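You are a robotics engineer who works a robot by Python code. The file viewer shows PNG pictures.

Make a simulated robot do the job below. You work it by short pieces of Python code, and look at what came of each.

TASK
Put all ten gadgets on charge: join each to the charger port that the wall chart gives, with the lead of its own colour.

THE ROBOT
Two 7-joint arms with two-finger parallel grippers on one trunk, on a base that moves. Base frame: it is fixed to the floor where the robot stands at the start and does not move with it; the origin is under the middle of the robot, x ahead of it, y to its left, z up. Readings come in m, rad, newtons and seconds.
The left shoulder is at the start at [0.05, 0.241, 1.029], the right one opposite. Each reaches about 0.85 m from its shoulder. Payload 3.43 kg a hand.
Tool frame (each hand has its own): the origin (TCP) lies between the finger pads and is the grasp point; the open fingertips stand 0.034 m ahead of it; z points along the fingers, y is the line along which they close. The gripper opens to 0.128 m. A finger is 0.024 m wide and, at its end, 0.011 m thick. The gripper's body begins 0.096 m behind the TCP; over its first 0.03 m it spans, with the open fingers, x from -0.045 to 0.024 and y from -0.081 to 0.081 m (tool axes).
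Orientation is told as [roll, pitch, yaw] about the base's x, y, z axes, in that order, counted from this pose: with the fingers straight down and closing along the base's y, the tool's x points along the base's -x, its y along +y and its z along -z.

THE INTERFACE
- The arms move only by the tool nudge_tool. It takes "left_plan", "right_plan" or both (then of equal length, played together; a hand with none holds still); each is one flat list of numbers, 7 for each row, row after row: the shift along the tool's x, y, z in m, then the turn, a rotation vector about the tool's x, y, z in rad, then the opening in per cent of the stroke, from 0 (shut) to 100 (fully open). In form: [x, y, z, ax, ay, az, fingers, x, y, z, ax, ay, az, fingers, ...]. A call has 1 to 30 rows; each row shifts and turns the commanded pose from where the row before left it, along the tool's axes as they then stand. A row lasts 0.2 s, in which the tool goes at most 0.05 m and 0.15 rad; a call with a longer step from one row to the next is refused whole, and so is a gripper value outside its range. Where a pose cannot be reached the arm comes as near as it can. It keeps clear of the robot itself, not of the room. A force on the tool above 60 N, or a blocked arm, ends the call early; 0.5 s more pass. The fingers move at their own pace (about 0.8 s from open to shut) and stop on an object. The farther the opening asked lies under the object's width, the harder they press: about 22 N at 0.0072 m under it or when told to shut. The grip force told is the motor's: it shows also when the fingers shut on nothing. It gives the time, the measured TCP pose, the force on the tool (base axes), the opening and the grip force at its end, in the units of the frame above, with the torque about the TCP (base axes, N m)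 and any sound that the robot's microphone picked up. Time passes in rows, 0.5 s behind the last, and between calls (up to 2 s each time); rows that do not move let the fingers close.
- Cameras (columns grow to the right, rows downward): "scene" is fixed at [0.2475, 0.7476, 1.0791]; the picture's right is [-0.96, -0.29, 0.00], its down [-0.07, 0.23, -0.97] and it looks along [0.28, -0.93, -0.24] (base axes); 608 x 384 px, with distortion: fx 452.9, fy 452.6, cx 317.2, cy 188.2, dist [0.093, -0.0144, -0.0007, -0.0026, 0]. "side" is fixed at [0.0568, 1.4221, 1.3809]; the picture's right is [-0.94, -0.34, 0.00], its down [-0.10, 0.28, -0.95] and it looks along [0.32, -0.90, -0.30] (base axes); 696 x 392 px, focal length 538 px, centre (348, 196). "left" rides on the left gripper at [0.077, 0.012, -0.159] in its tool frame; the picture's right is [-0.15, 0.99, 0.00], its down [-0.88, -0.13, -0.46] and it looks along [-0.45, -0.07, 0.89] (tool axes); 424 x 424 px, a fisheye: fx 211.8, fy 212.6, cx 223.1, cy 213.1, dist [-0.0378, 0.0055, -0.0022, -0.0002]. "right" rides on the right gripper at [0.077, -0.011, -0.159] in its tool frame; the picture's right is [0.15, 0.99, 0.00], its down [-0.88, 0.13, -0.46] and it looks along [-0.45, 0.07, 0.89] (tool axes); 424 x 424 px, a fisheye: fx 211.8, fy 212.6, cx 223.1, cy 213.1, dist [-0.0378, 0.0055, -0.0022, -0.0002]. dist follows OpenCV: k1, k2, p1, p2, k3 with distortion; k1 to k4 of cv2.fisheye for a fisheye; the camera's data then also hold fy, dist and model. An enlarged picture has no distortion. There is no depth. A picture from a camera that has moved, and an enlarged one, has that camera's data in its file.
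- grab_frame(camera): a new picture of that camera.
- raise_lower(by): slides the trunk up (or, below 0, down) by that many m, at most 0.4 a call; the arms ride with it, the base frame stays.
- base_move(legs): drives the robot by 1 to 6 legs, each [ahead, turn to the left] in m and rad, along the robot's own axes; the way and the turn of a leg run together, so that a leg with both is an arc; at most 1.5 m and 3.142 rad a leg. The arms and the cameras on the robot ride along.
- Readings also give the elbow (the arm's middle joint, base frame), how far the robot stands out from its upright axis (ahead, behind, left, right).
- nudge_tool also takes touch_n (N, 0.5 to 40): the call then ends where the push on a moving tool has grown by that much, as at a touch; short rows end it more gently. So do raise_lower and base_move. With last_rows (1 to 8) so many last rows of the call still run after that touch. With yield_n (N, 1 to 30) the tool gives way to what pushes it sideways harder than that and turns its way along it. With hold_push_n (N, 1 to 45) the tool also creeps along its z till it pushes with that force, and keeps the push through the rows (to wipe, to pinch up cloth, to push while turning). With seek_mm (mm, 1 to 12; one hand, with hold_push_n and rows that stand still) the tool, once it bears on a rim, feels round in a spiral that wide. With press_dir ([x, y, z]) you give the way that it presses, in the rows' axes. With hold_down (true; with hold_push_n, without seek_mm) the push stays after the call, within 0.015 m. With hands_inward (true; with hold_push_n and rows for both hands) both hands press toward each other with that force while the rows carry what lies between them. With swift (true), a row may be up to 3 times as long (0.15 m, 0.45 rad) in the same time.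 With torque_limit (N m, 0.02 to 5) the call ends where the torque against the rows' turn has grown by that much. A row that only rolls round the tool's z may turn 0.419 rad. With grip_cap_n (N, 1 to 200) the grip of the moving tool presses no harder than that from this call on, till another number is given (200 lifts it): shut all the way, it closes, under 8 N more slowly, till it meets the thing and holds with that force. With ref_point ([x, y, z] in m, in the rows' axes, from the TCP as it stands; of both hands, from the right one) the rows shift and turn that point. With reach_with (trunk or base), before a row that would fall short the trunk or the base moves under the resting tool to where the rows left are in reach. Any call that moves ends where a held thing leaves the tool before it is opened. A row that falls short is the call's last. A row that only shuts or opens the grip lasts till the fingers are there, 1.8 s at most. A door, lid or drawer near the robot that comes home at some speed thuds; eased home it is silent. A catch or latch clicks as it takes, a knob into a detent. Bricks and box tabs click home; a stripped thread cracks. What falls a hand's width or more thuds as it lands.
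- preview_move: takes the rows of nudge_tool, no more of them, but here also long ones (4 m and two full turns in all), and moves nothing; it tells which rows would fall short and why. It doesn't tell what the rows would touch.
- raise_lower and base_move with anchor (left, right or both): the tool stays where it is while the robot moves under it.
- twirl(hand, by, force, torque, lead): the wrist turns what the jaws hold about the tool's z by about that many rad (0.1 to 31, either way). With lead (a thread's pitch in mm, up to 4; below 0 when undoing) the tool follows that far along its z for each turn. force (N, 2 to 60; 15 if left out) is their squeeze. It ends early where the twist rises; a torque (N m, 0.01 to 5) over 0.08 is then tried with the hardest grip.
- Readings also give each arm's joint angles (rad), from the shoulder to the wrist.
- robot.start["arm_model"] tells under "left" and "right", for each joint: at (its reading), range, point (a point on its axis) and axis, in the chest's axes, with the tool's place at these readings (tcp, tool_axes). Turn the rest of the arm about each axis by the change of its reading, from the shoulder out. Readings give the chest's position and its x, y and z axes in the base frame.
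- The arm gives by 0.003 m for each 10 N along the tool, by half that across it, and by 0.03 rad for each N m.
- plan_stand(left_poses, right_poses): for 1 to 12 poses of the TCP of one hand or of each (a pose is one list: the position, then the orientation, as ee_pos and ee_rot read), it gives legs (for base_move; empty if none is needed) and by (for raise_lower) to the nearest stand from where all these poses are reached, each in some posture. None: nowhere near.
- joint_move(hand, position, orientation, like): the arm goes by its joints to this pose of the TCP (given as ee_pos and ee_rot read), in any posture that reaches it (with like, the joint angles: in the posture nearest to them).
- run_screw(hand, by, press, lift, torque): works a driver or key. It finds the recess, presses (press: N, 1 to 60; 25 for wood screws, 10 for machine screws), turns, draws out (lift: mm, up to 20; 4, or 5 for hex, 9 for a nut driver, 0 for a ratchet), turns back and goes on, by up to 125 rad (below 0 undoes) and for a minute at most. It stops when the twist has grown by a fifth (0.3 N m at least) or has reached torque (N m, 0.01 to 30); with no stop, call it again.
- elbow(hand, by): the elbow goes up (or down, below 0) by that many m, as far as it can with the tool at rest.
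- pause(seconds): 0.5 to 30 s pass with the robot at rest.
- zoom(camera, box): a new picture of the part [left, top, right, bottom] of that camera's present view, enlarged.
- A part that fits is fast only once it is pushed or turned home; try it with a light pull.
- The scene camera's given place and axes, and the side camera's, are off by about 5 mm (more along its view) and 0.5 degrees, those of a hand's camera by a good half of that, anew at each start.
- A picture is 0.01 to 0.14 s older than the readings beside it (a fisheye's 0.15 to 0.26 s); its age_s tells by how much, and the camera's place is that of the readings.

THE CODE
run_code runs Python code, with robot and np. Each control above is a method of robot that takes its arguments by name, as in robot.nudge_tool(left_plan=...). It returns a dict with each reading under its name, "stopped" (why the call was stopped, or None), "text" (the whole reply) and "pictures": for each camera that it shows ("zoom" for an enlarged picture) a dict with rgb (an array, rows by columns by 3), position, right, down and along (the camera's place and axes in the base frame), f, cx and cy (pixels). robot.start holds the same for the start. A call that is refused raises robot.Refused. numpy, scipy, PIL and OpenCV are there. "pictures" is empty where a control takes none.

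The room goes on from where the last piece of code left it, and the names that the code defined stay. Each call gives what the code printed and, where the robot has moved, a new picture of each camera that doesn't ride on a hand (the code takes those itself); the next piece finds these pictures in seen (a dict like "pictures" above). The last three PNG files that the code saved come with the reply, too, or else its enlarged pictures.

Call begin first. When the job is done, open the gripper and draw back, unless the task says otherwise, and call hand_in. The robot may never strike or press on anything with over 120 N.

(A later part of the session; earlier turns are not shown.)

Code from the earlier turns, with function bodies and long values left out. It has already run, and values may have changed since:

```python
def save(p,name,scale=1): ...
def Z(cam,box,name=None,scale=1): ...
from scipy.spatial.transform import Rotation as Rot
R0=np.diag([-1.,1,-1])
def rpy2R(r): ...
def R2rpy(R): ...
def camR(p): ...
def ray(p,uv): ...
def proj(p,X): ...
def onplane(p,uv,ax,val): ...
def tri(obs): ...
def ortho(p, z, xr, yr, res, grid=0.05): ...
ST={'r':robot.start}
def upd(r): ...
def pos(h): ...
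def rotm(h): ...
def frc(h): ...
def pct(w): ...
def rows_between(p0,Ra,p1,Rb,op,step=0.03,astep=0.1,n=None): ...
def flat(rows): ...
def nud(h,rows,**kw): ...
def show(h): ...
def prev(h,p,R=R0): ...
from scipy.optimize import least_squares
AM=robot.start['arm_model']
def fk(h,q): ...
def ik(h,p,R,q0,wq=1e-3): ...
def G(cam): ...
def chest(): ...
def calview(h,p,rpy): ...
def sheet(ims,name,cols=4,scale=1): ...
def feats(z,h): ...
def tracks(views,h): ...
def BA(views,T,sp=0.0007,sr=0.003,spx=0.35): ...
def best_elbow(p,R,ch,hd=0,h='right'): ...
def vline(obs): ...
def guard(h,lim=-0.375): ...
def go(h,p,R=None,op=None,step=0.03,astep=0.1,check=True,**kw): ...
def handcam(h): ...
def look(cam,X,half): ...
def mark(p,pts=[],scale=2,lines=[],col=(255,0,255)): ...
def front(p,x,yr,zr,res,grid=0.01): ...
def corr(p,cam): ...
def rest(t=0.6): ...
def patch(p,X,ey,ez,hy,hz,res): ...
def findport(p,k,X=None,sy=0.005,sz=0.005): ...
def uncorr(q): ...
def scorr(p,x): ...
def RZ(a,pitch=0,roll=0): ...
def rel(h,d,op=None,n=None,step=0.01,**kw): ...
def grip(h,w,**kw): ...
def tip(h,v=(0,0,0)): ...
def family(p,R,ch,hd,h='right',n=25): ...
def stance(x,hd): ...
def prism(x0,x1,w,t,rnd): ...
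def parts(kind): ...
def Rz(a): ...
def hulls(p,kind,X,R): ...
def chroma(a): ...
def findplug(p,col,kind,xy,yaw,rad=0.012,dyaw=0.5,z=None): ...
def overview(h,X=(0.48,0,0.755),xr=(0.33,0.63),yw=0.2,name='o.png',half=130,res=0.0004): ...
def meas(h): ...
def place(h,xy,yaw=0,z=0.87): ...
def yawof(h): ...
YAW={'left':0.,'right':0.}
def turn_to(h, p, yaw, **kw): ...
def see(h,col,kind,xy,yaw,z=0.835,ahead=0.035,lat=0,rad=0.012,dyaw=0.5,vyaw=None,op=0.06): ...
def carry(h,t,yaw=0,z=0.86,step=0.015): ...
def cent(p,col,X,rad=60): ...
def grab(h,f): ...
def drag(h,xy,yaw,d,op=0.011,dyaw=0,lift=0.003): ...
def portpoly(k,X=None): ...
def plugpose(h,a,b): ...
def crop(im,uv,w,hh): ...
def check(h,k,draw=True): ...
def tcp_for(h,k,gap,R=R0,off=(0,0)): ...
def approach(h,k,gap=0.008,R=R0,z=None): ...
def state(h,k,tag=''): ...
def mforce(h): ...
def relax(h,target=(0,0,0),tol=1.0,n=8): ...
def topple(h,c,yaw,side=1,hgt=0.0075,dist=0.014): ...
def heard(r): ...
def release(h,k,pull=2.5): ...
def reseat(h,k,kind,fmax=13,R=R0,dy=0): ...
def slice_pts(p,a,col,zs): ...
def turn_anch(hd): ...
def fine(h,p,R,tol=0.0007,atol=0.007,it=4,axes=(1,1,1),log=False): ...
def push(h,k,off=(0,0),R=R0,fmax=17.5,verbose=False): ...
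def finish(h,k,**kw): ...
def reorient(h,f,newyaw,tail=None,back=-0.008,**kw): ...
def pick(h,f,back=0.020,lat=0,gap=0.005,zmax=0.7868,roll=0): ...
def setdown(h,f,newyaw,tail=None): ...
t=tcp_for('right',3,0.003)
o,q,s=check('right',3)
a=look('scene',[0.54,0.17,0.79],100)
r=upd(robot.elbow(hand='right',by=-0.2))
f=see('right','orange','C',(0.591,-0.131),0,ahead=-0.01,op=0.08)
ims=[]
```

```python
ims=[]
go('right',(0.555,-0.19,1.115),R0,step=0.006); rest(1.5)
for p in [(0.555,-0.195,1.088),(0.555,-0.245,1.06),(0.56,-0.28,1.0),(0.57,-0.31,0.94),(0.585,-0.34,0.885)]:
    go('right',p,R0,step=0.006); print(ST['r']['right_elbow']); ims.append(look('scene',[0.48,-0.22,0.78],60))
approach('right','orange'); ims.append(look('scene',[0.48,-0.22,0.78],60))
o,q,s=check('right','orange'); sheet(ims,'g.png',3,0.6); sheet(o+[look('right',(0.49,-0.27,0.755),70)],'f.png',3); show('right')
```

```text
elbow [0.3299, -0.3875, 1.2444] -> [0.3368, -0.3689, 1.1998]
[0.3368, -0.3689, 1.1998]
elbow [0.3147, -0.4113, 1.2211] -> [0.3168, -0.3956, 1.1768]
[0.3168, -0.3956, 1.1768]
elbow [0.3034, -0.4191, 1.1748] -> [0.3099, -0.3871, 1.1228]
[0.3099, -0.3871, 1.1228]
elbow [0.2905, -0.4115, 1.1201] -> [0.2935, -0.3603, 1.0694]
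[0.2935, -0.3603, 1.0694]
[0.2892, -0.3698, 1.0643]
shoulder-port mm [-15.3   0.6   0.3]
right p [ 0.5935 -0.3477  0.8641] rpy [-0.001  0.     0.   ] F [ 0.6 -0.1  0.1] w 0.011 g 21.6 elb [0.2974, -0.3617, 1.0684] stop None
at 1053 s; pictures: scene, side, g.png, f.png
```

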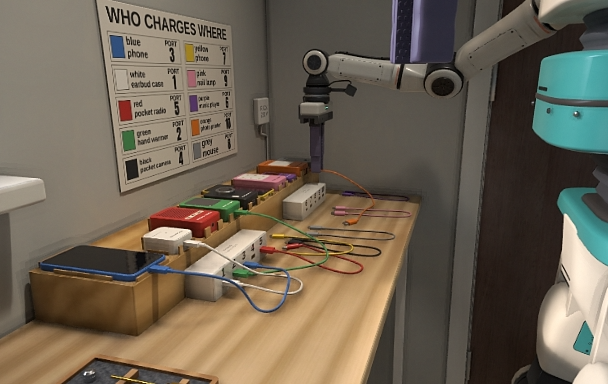

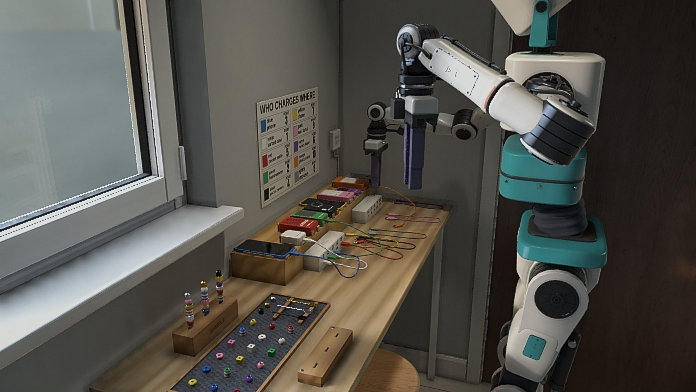

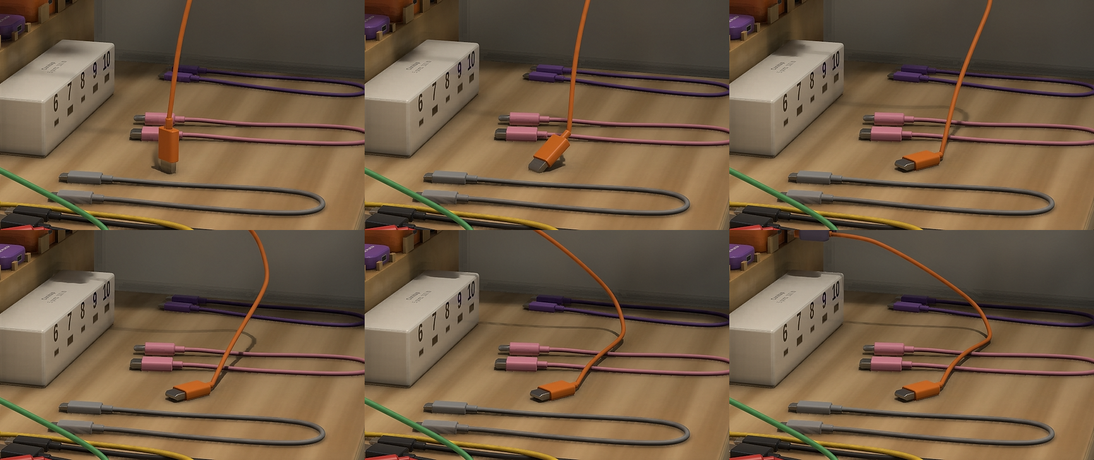

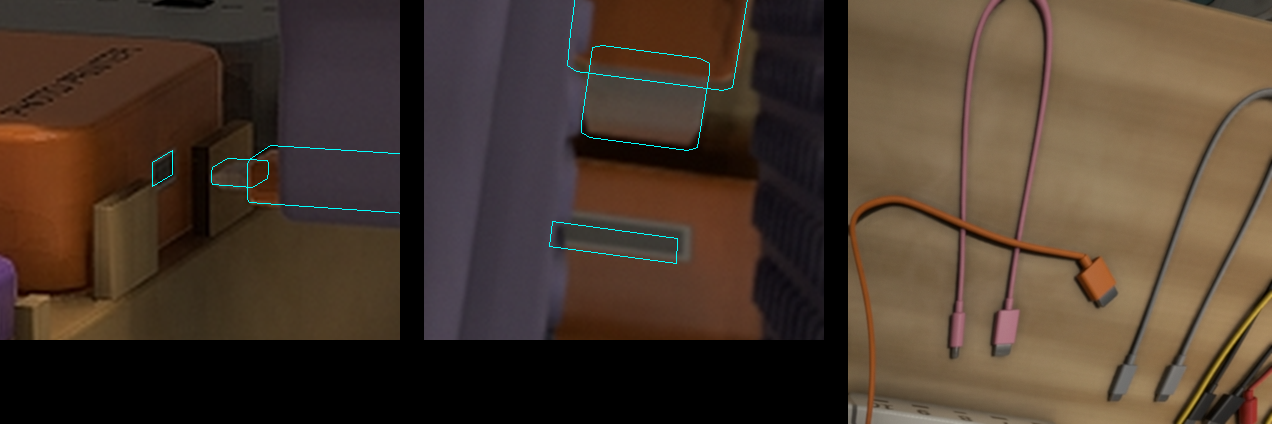

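```python
finish('right','orange',off=(0.0004,0))
f=see('right','orange','A',(0.472,-0.195),0.8,rad=0.02)
pick('right',f,back=0.019)
def side_approach(h,k,dy,z=0.86,gap=0.004):
    t=tcp_for(h,k,gap)
    carry(h,[t[0]-0.002,t[1]+dy],0,z=z); go(h,[t[0],t[1]+dy,t[2]+0.004],R0,step=0.008)
    go(h,t,R0,step=0.005); fine(h,t,R0,tol=0.001); print('F',frc(h))
side_approach('right',10,0.035,z=0.84)
o,q,s=check('right',10); sheet(o+[look('right',(0.52,-0.34,0.755),70)],'f.png',3); save(look('scene',[0.52,-0.33,0.79],60),'z.png')
```

```text
push orange SNAP start err [0.  0.2 0.1] (-4.4,0.4,-0.3|-3,-1,-0) (-4.4,0.5,0.8|-4,1,1) (-4.3,0.5,0.4|-6,1,1) (-3.3,-0.0,0.5|-9,1,2) (-2.9,0.1,-0.9|-11,3,2) (-2.6,-0.3,-0.7|-13,-0,2) (1.5,0.8,-1.0|-10,0,1 snap)
pull test F 2.2 moved -1.0 mm []
elbow [0.2776, -0.38, 1.0588] -> [0.2634, -0.3319, 1.0118]
see orange A [ 0.4731 -0.1848  0.7543] yaw 0.96 s 0.57
elbow [0.2347, -0.3874, 1.0197] -> [0.2103, -0.3225, 0.9708]
down [ 0.4608 -0.1997  0.7843] err [-0.0014  0.0006] touch
grip w 0.0152 o [-0.0194  0.      0.03  ]
F [ 0.4  0.2 -0.7]
shoulder-port mm [-12.5   0.6   0.1]
at 1105 s; pictures: scene, side, f.png, z.png
```

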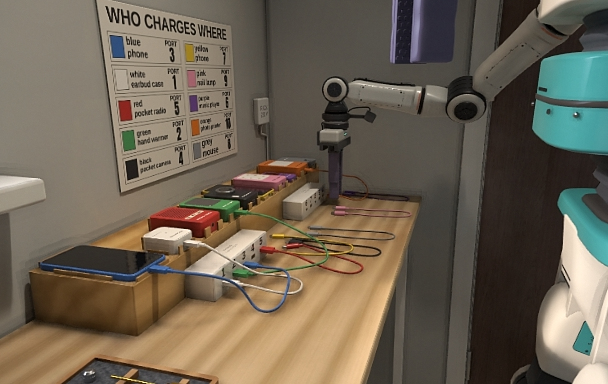

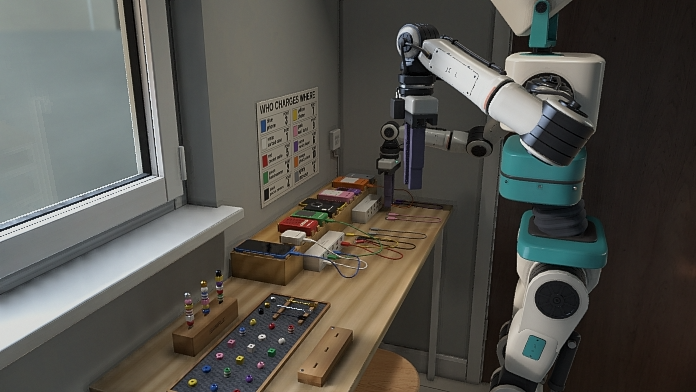

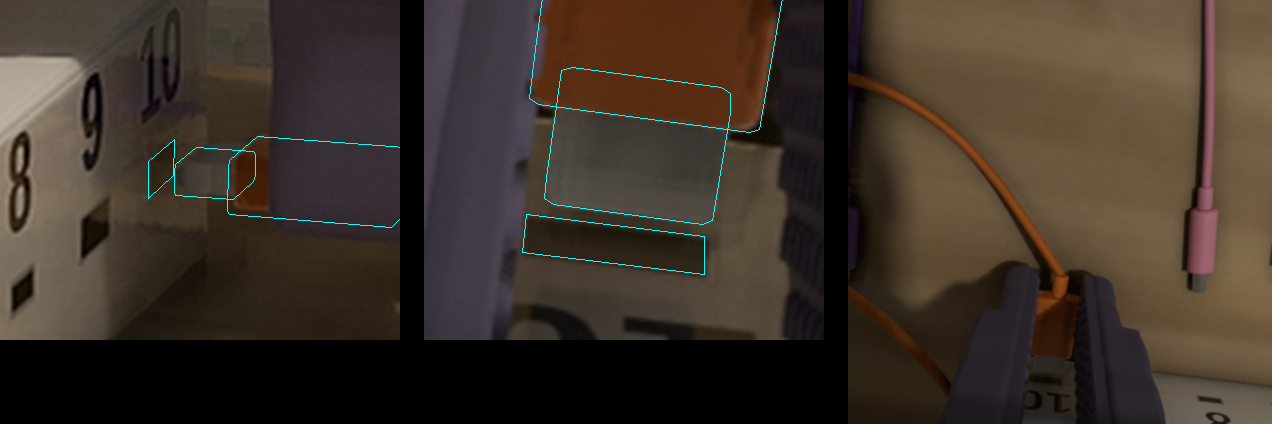

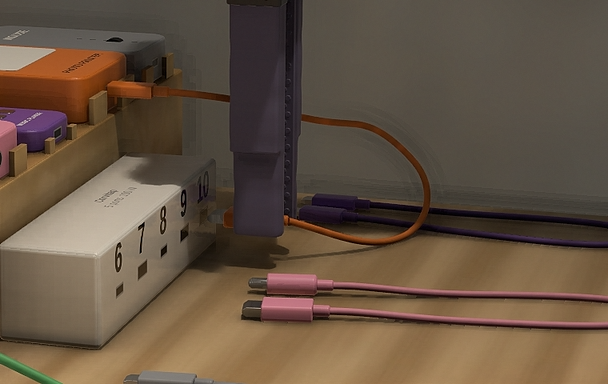

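```python
finish('right',10,off=(0.0,0))
go('right',[0.55,-0.36,0.885],R0,op=100); rest(); show('right')
p=overview('right',(0.48,-0.36,0.755),xr=(0.33,0.62),yw=0.15,half=100); save(look('scene',[0.48,-0.40,0.78],55),'z.png')
```

```text
push 10 SNAP start err [ 0.1 -0.5 -0.2] (-8.4,-0.4,-0.3|-1,-0,-1) (-6.8,0.3,-0.4|-3,-0,-2) (-7.0,0.1,0.4|-5,-1,-2) (-6.4,-0.0,-0.3|-7,1,1) (-5.3,0.3,-0.1|-10,-1,2) (-4.4,-0.3,0.3|-13,1,2) (-3.7,0.3,-0.4|-14,-1,2) (-0.6,-0.4,-0.5|-11,-0,1 snap)
pull test F 2.7 moved -0.1 mm []
elbow [0.2615, -0.3809, 1.0435] -> [0.2723, -0.3192, 1.0199]
right p [ 0.5509 -0.3593  0.8849] rpy [-0.002  0.     0.005] F [-0.3  0.8 -0.2] w 0.1279 g 0.0 elb [0.2731, -0.322, 1.0166] stop None
at 1131 s; pictures: scene, side, o.png, z.png
```

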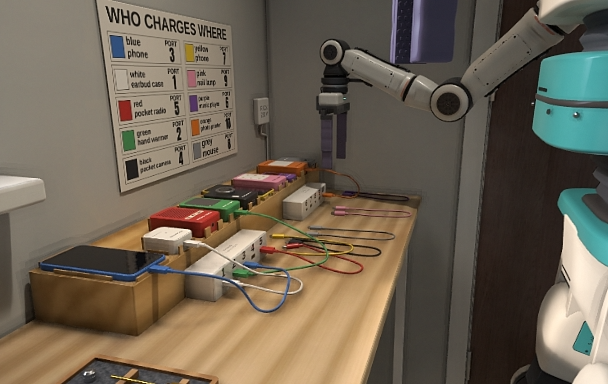

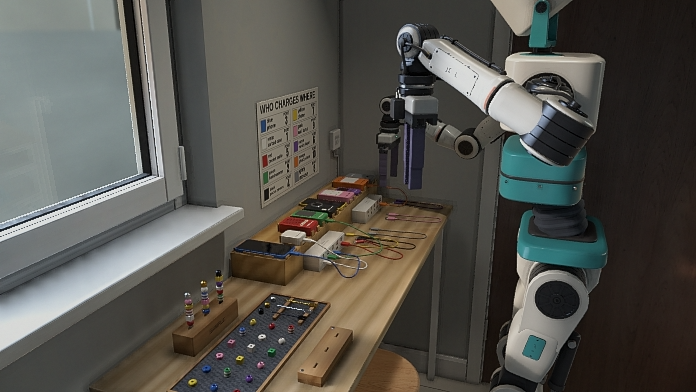

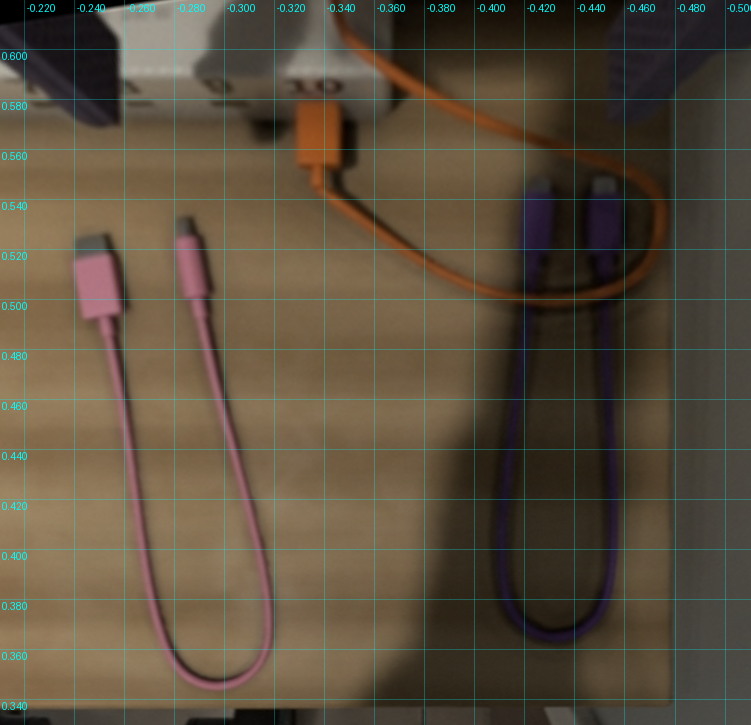

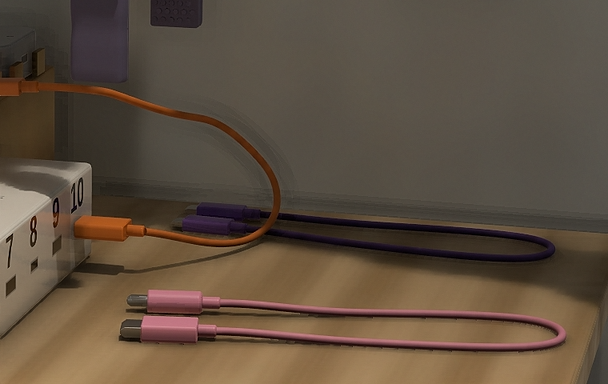

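```python
WV=[]
for p,rp in [((0.60,-0.30,0.93),(0,-0.7,-0.35)),((0.60,-0.12,0.93),(0,-0.7,-0.6))]:
    go('right',p,rpy2R(rp),op=100); rest(); print(ST['r']['right_elbow']); WV.append(look('right',[0.775,-0.505,0.88],60))
L=lambda y:[[0.776,y,0.80],[0.776,y,0.98]]
sheet([mark(p,[],1.5,[L(-0.49)[:1]+[[0.776,-0.49,0.87]],L(-0.52)[:1]+[[0.776,-0.52,0.87]]],(0,255,255)) for p in WV]+[mark(look('scene',[0.775,-0.505,0.92],60),[],1,[L(-0.505)[:1]+[[0.776,-0.505,0.89]]],(0,255,255))],'f.png',3)
go('right',(0.55,-0.2,0.90),R0,op=20)
```

```text
[0.2067, -0.2638, 0.9573]
[0.2352, -0.1653, 0.9809]
at 1146 s; pictures: scene, side, f.png
```

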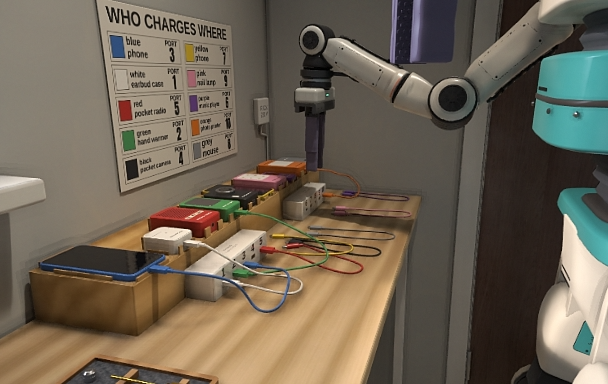

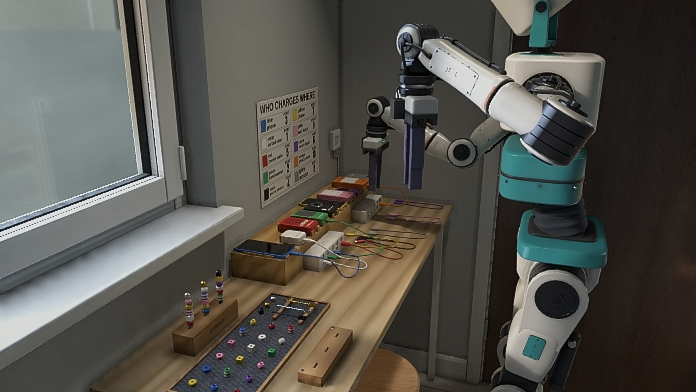

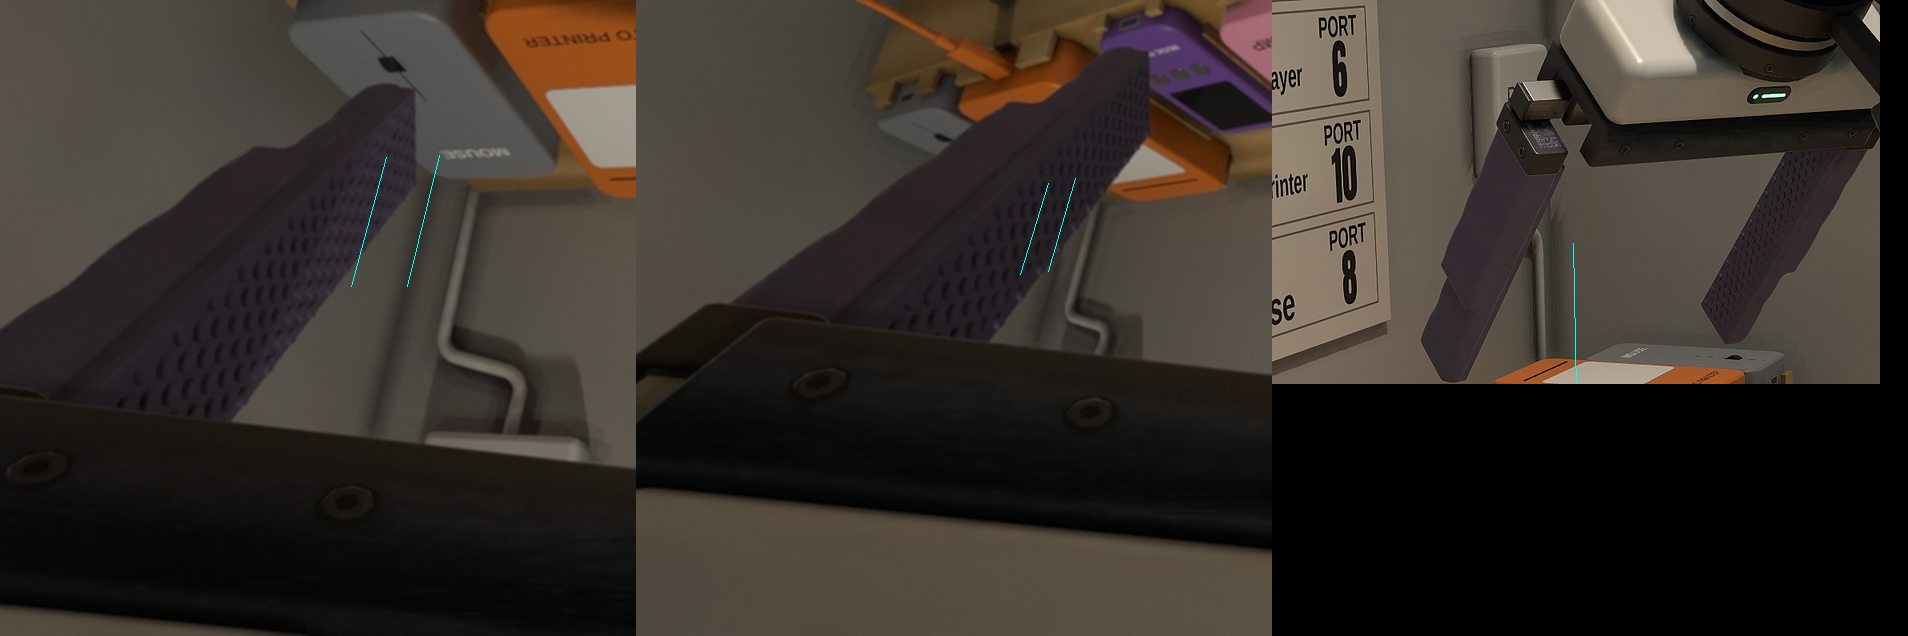

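```python
sc=look('scene',[0.775,-0.505,0.92],60)
print(vline([(WV[0],(403/1.5,300/1.5)),(WV[1],((1046-636)/1.5,310/1.5)),(sc,(281,250))]))
q=corr(G('right'),'right')
for uv in [(118/2,537/2),(160/2,486/2),(745/2,603/2),(714/2,547/2),(62/2,635/2),(783/2,690/2)]:
    d=q['R'].T@ray(q,uv); o=q['R'].T@(q['position']-q['tcp']); print(uv,o+d*(0.024-o[0])/d[0])
T=lambda v: pos('left')+rotm('left')@np.array(v)
p=look('side',T([0,0,-0.12]),65)
box=[[T([x,y,-0.096]) for x,y in ((0.024,0.081),(0.024,-0.081),(-0.045,-0.081),(-0.045,0.081),(0.024,0.081))]]
p2=look('scene',pos('right')+[0,0,0.14],70)
sheet([mark(p,[],1,box,(0,255,255)),p2],'f.png',2)
```

```text
(array([ 0.7867, -0.4977]), array([ 0.0003, -0.0008,  0.0005]))
(59.0, 268.5) [ 0.024  -0.062  -0.1173]
(80.0, 243.0) [ 0.024  -0.0618 -0.1   ]
(372.5, 301.5) [ 0.024   0.0631 -0.1175]
(357.0, 273.5) [ 0.024   0.064  -0.0988]
(31.0, 317.5) [ 0.024  -0.0599 -0.1416]
(391.5, 345.0) [ 0.024   0.0612 -0.141 ]
at 1148 s; pictures: f.png
```

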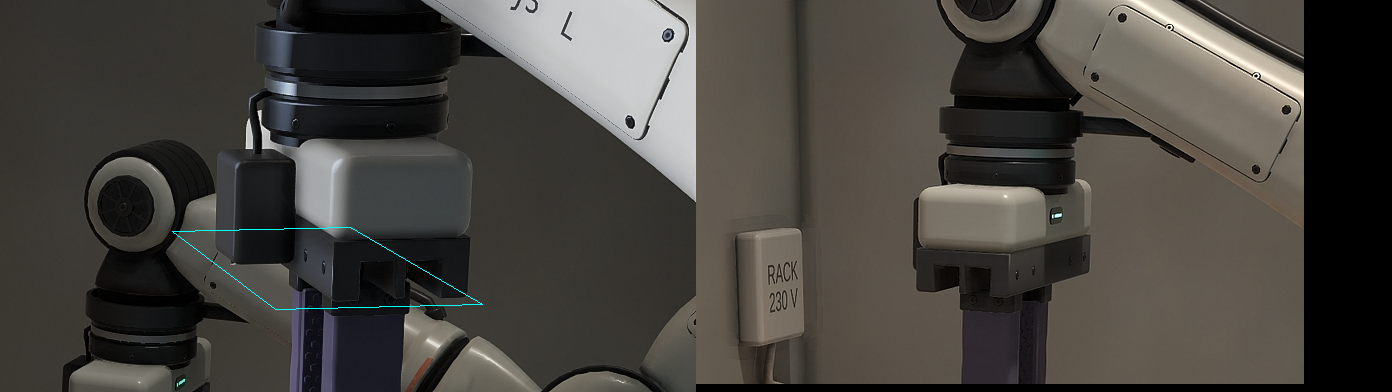

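```python
f=see('right','pink','B',(0.513,-0.287),0.12,ahead=0.03,op=0.08)
pick('right',f,back=0.021)
ims=[]
for p in [(0.52,-0.27,0.87),(0.55,-0.235,0.95),(0.565,-0.21,1.04),(0.565,-0.19,1.13)]:
    go('right',p,R0,step=0.012); print(pos('right'),ST['r']['right_elbow']); ims.append(look('scene',[0.50,-0.23,0.85],110))
YAW['right']=0; rest(2); sheet(ims,'g.png',2,0.7); sheet([f['im'],look('right',[0.48,-0.19,0.78],36),look('scene',[0.48,-0.19,0.78],51)],'f.png',3,0.8)
```

```text
see pink B [ 0.526  -0.2849  0.7551] yaw 0.19 s 0.85
down [ 0.5058 -0.2887  0.784 ] err [0.0004 0.0002] touch
grip w 0.0087 o [-0.0204  0.      0.0292]
STOPPED stopped in row 1 (right hand): the held thing left the tool; the commanded pose is now the measured one
[ 0.5202 -0.2726  0.86  ] [0.2526, -0.1724, 1.0006]
Traceback (most recent call last):
  File "code86", line 6, in <module>
    go('right',p,R0,step=0.012); print(pos('right'),ST['r']['right_elbow']); ims.append(look('scene',[0.50,-0.23,0.85],110))
    ~~^^^^^^^^^^^^^^^^^^^^^^^^^
  File "code22", line 16, in go
    if 'every row is in reach' not in t: raise RuntimeError(t)
                                         ^^^^^^^^^^^^^^^^^^^^^
RuntimeError: right hand would fall short: row 4, 5, 6, 7, 8, 9 (row 4: the arm would meet the robot's body; short by 0.008 m and 0.0 rad; another posture of the arm reaches the last pose; with reach_with the robot looks for a place from which the rows are in reach)
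at 1166 s; pictures: scene, side, 1818_zoom.png, 1836_zoom.png
```

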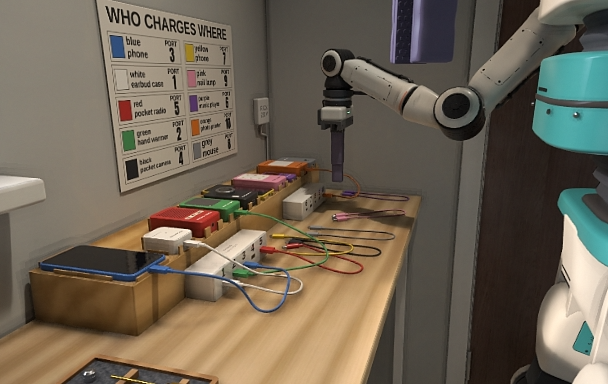

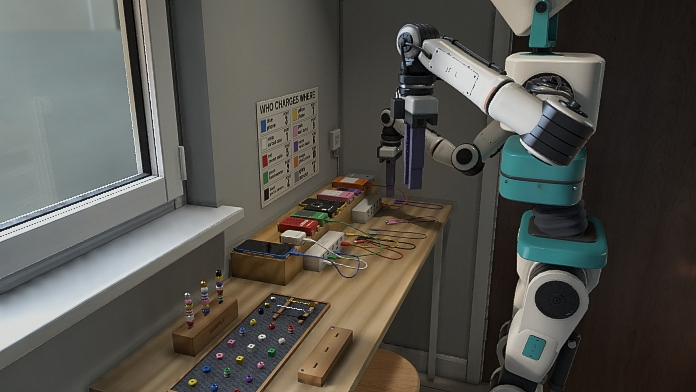

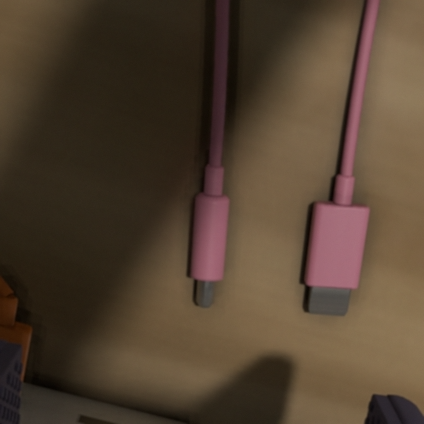

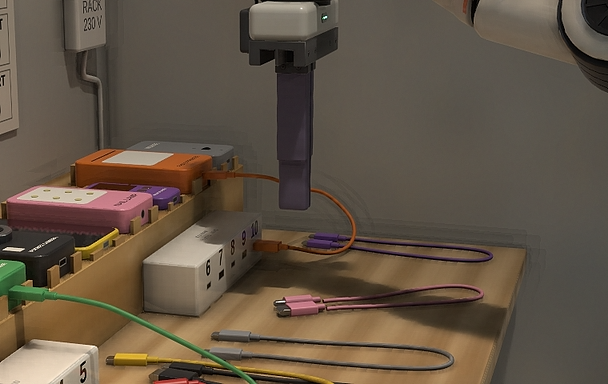

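```python
print(ST['r']['right_joint angles'],ST['r']['right_gripper_width'])
def repost(p,j3=-0.35,R=R0):
    h='right'; c,Rb=chest(); rg=np.array(AM[h]['range'])
    def f(q):
        a,b,pts=fk(h,q); return np.r_[Rb@a+c-p,0.3*Rot.from_matrix((Rb@b).T@R).as_rotvec(),0.02*(q[2]-j3)]
    s=least_squares(f,np.array([0.8,0.2,j3,1.3,0.4,-1.8,0.4]),bounds=(rg[:,0],rg[:,1])); print('like',s.x,Rb@fk(h,s.x)[2][3]+c)
    upd(robot.joint_move(hand=h,position=list(map(float,p)),orientation=list(map(float,R2rpy(R))),like=list(map(float,s.x)))); show(h)
go('right',[0.57,-0.25,0.89],R0,op=100)
repost(np.array([0.57,-0.25,0.90]))
go('right',[0.53,-0.25,0.87],R0); rest()
p=look('right',(0.46,-0.26,0.755),70)
sheet([ortho(p,0.755,(0.33,0.56),(-0.36,-0.16),0.0004,0.02),look('scene',[0.49,-0.25,0.76],51)],'f.png',2)
```

```text
[0.658, -0.258, 0.41, 1.442, -0.483, -1.962, -0.421] 0.0003
like [ 0.838   0.2404 -0.35    1.2241  0.4535 -1.9655  0.2458] [ 0.2925 -0.3107  1.0372]
right p [ 0.5703 -0.2496  0.8987] rpy [-0.001 -0.002  0.   ] F [ 0.  -0.1  0. ] w 0.128 g 0.1 elb [0.2908, -0.307, 1.0352] stop None
at 1173 s; pictures: scene, side, f.png
```

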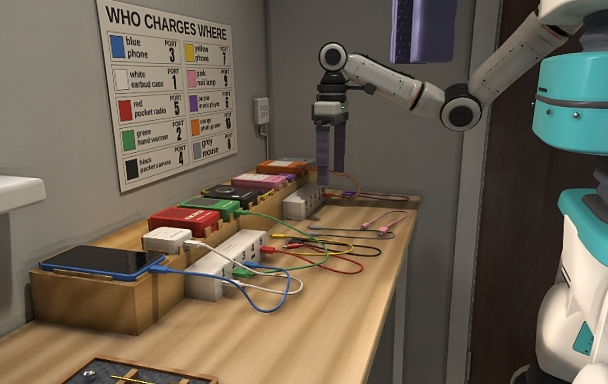

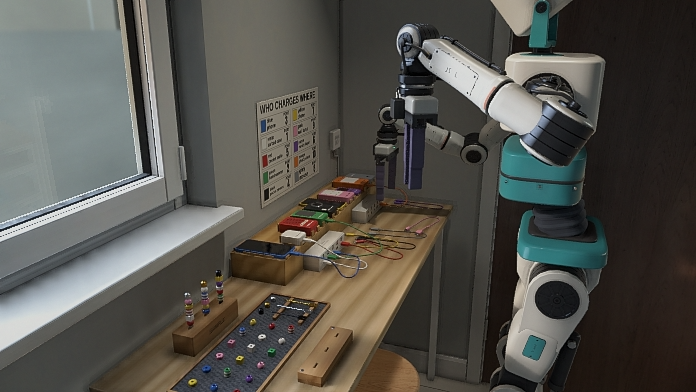

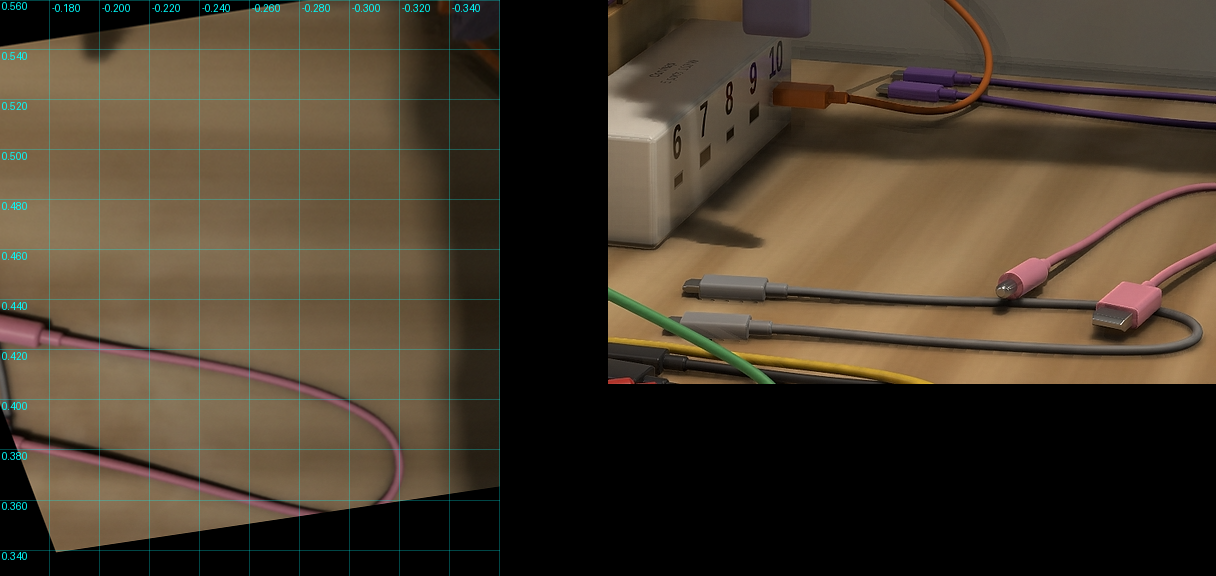

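```python
a=look('scene',[0.41,-0.21,0.76],55); rest(0.5); b=look('scene',[0.41,-0.21,0.76],55)
p=look('right',(0.41,-0.22,0.755),90)
sheet([a,b],'g.png',2); ortho(p,0.755,(0.31,0.56),(-0.36,-0.06),0.0004,0.02).save('o.png')
```

```text
at 1176 s; pictures: scene, side, g.png, o.png
```

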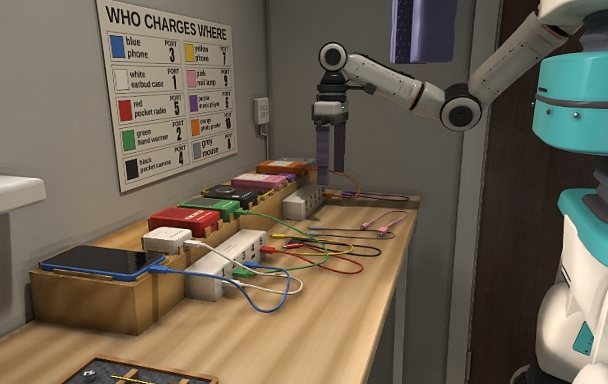

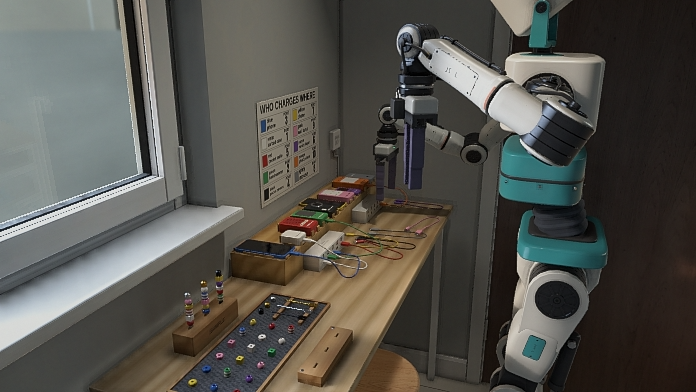

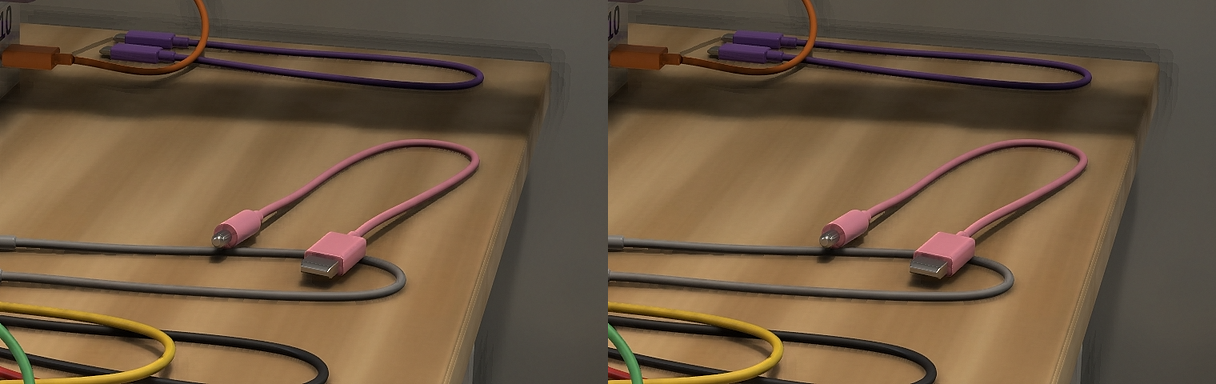

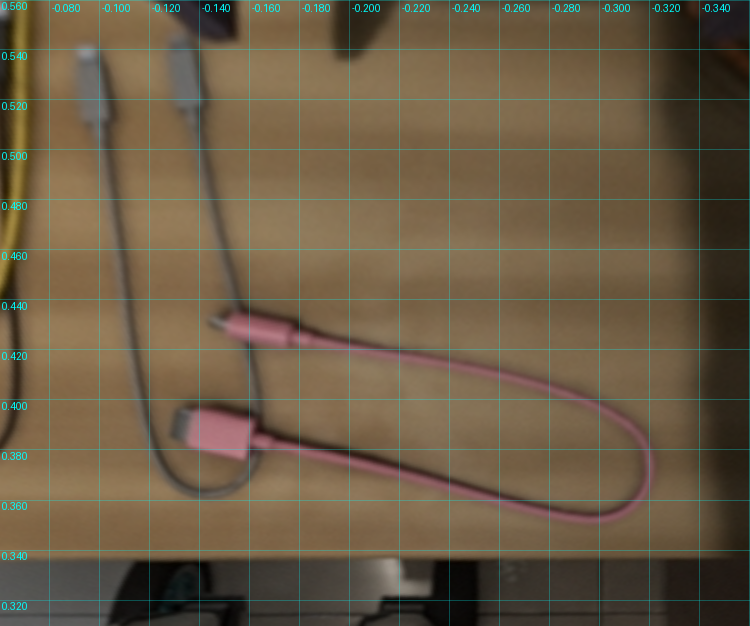

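```python
f=see('right','pink','B',(0.428,-0.163),1.38,ahead=0.025,op=0.07)
pick('right',f,back=0.0225,zmax=0.7895)
ims=[]
for k in range(3):
    s=look('scene',tip('right'),51); ims.append(crop(mark(s,[],2.5),proj(s,tip('right'))*2.5,300,300)); print(ST['r']['right_gripper_width']); rest(1.5)
ims.append(look('right',tip('right'),36)); sheet(ims+[f['im']],'f.png',5,0.8)
```

```text
elbow [0.2654, -0.3937, 1.0614] -> [0.2467, -0.3495, 1.0075]
elbow [0.2733, -0.3858, 1.055] -> [0.2526, -0.352, 1.0125]
see pink B [ 0.4316 -0.1532  0.7551] yaw 1.37 s 0.75
elbow [0.2324, -0.3966, 1.0259] -> [0.1929, -0.3304, 0.9617]
down [ 0.4277 -0.1751  0.784 ] err [0.0006 0.0002] touch
grip w 0.0086 o [-0.0224  0.      0.0292]
0.0086
0.0086
0.0086
at 1202 s; pictures: scene, side, f.png
```

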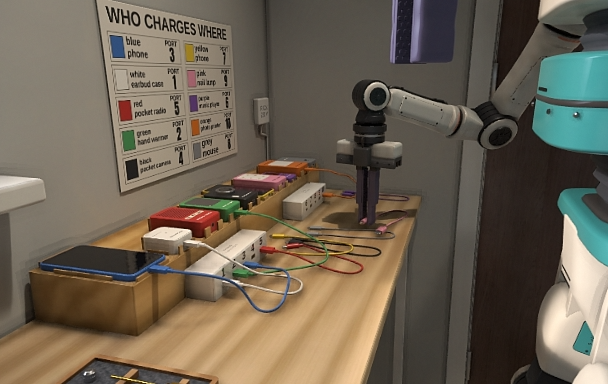

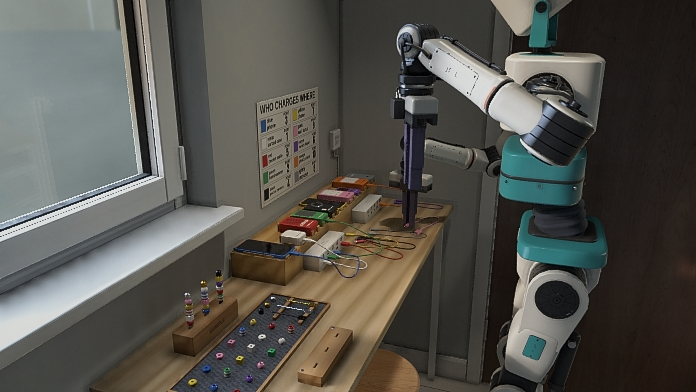

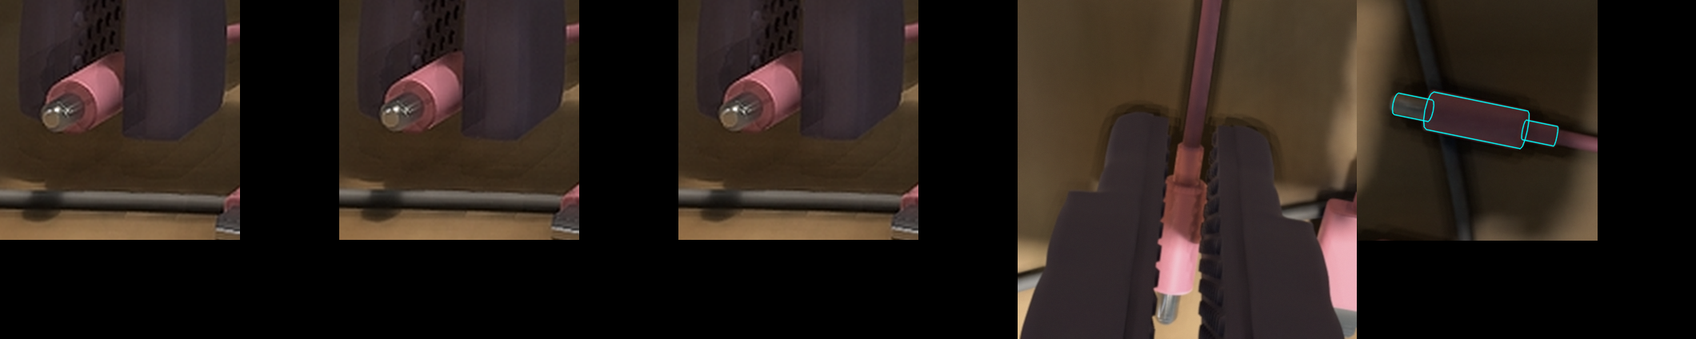

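```python
go('right',pos('right')+[0.018,-0.045,0],rotm('right'),step=0.004)
a,b=meas('right'); rel('right',[0,0,0.780-a[2]],step=0.0015,touch_n=2.5); grip('right',0.0145); rel('right',[0,0,0.02],step=0.005); rel('right',[0,0,0.05],step=0.02)
f=see('right','pink','A',(0.40,-0.19),1.38,ahead=0.025,op=0.09,rad=0.02)
sheet([f['im'],ortho(look('right',(0.42,-0.24,0.755),80),0.755,(0.33,0.50),(-0.38,-0.12),0.0005,0.02)],'f.png',2)
```

```text
elbow [0.2202, -0.3936, 1.0086] -> [0.2138, -0.3799, 0.9987]
elbow [0.2226, -0.38, 1.0035] -> [0.2226, -0.38, 1.0035]
elbow [0.2276, -0.3757, 1.0082] -> [0.2276, -0.3757, 1.0082]
elbow [0.2151, -0.3925, 1.009] -> [0.1766, -0.3328, 0.959]
see pink A [ 0.4247 -0.1591  0.7543] yaw 1.13 s 0.50
at 1221 s; pictures: scene, side, f.png
```

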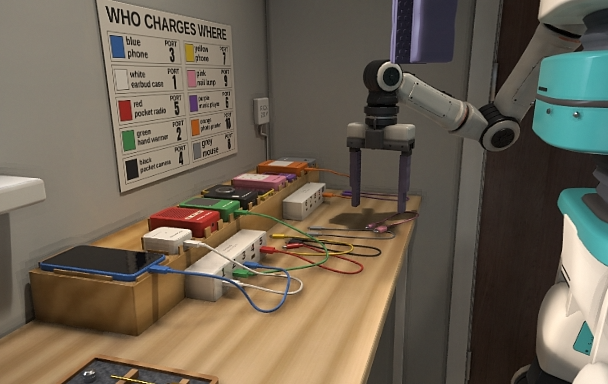

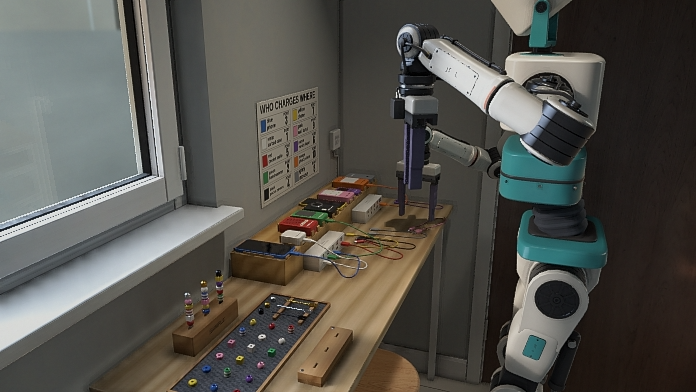

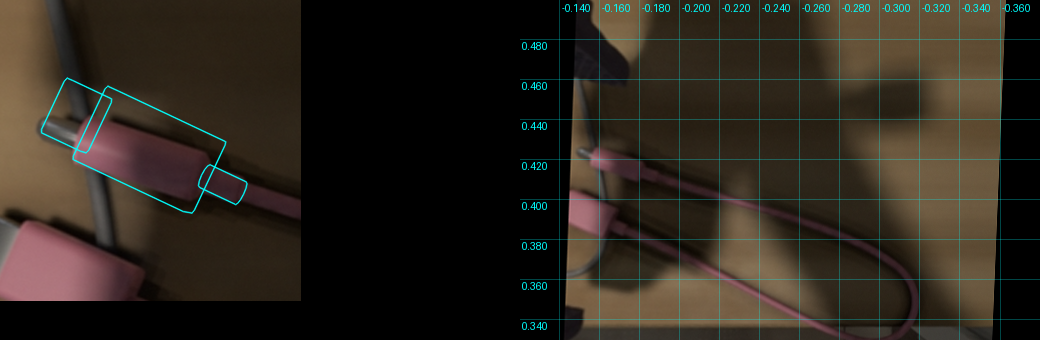

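```python
f=see('right','pink','A',(0.394,-0.152),1.15,ahead=0.03,op=0.08,rad=0.008)
p=look('right',(0.40,-0.16,0.755),45)
sheet([f['im'],ortho(p,0.757,(0.34,0.45),(-0.22,-0.10),0.00025,0.01),look('scene',[0.40,-0.17,0.76],51)],'f.png',3)
```

```text
see pink A [ 0.3976 -0.1435  0.7543] yaw 1.14 s 0.80
at 1227 s; pictures: scene, side, f.png
```

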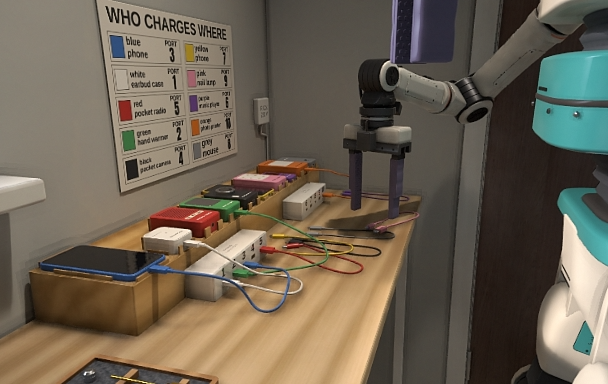

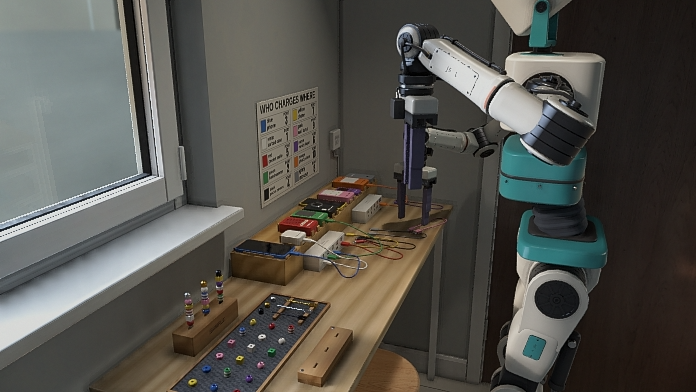

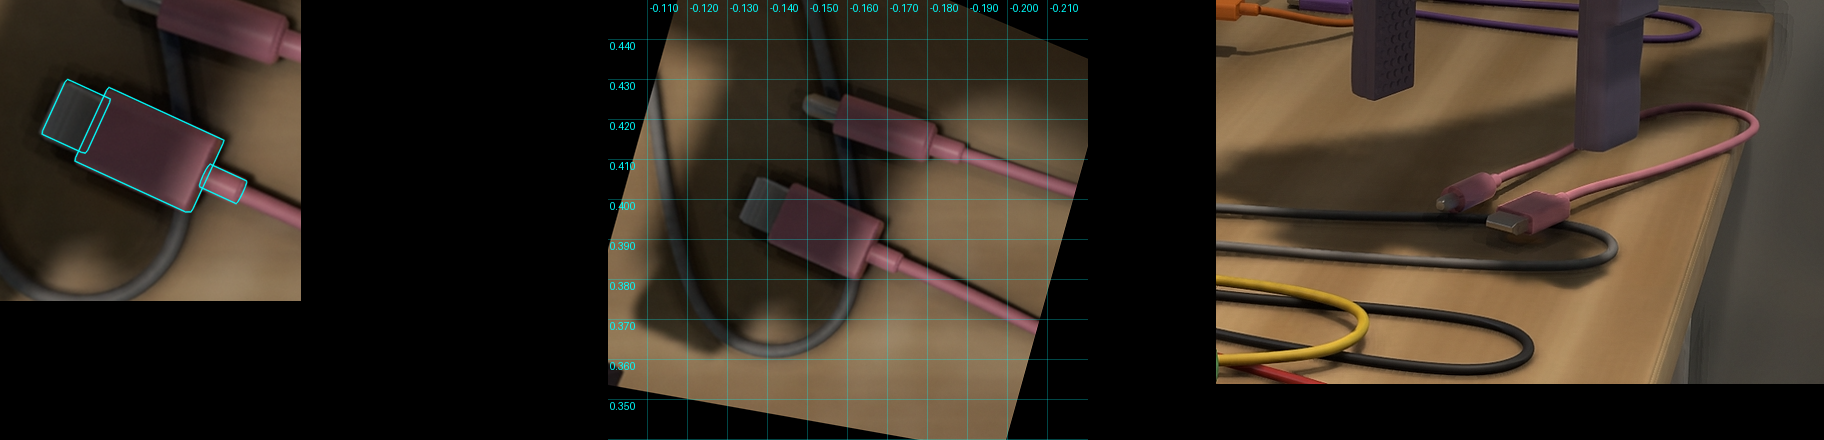

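```python
pick('right',f,back=-0.003,lat=0.001,gap=0.0042,zmax=0.7895)
ims=[]
turn_to('right',(0.42,-0.15,0.84),1.1,step=0.008); ims.append(look('scene',[0.44,-0.22,0.77],65))
turn_to('right',(0.49,-0.21,0.84),0.6,step=0.008); ims.append(look('scene',[0.44,-0.22,0.77],65))
c=setdown('right',f,0.3,tail=(0.50,-0.265)); rest(1.0); ims.append(look('scene',[0.44,-0.22,0.77],65))
go('right',[0.53,-0.23,0.89],R0,op=100); YAW['right']=0; rest()
sheet(ims,'g.png',3,0.7); p=overview('right',(0.46,-0.24,0.755),xr=(0.31,0.59),yw=0.17,half=110)
```

```text
elbow [0.2337, -0.3809, 1.0113] -> [0.1905, -0.3198, 0.9576]
down [ 0.3968 -0.1403  0.7876] err [-0.0012  0.0001] touch
grip w 0.0149 o [0.0029 0.     0.033 ]
placed [ 0.5347 -0.2558  0.7847]
at 1256 s; pictures: scene, side, g.png, o.png
```

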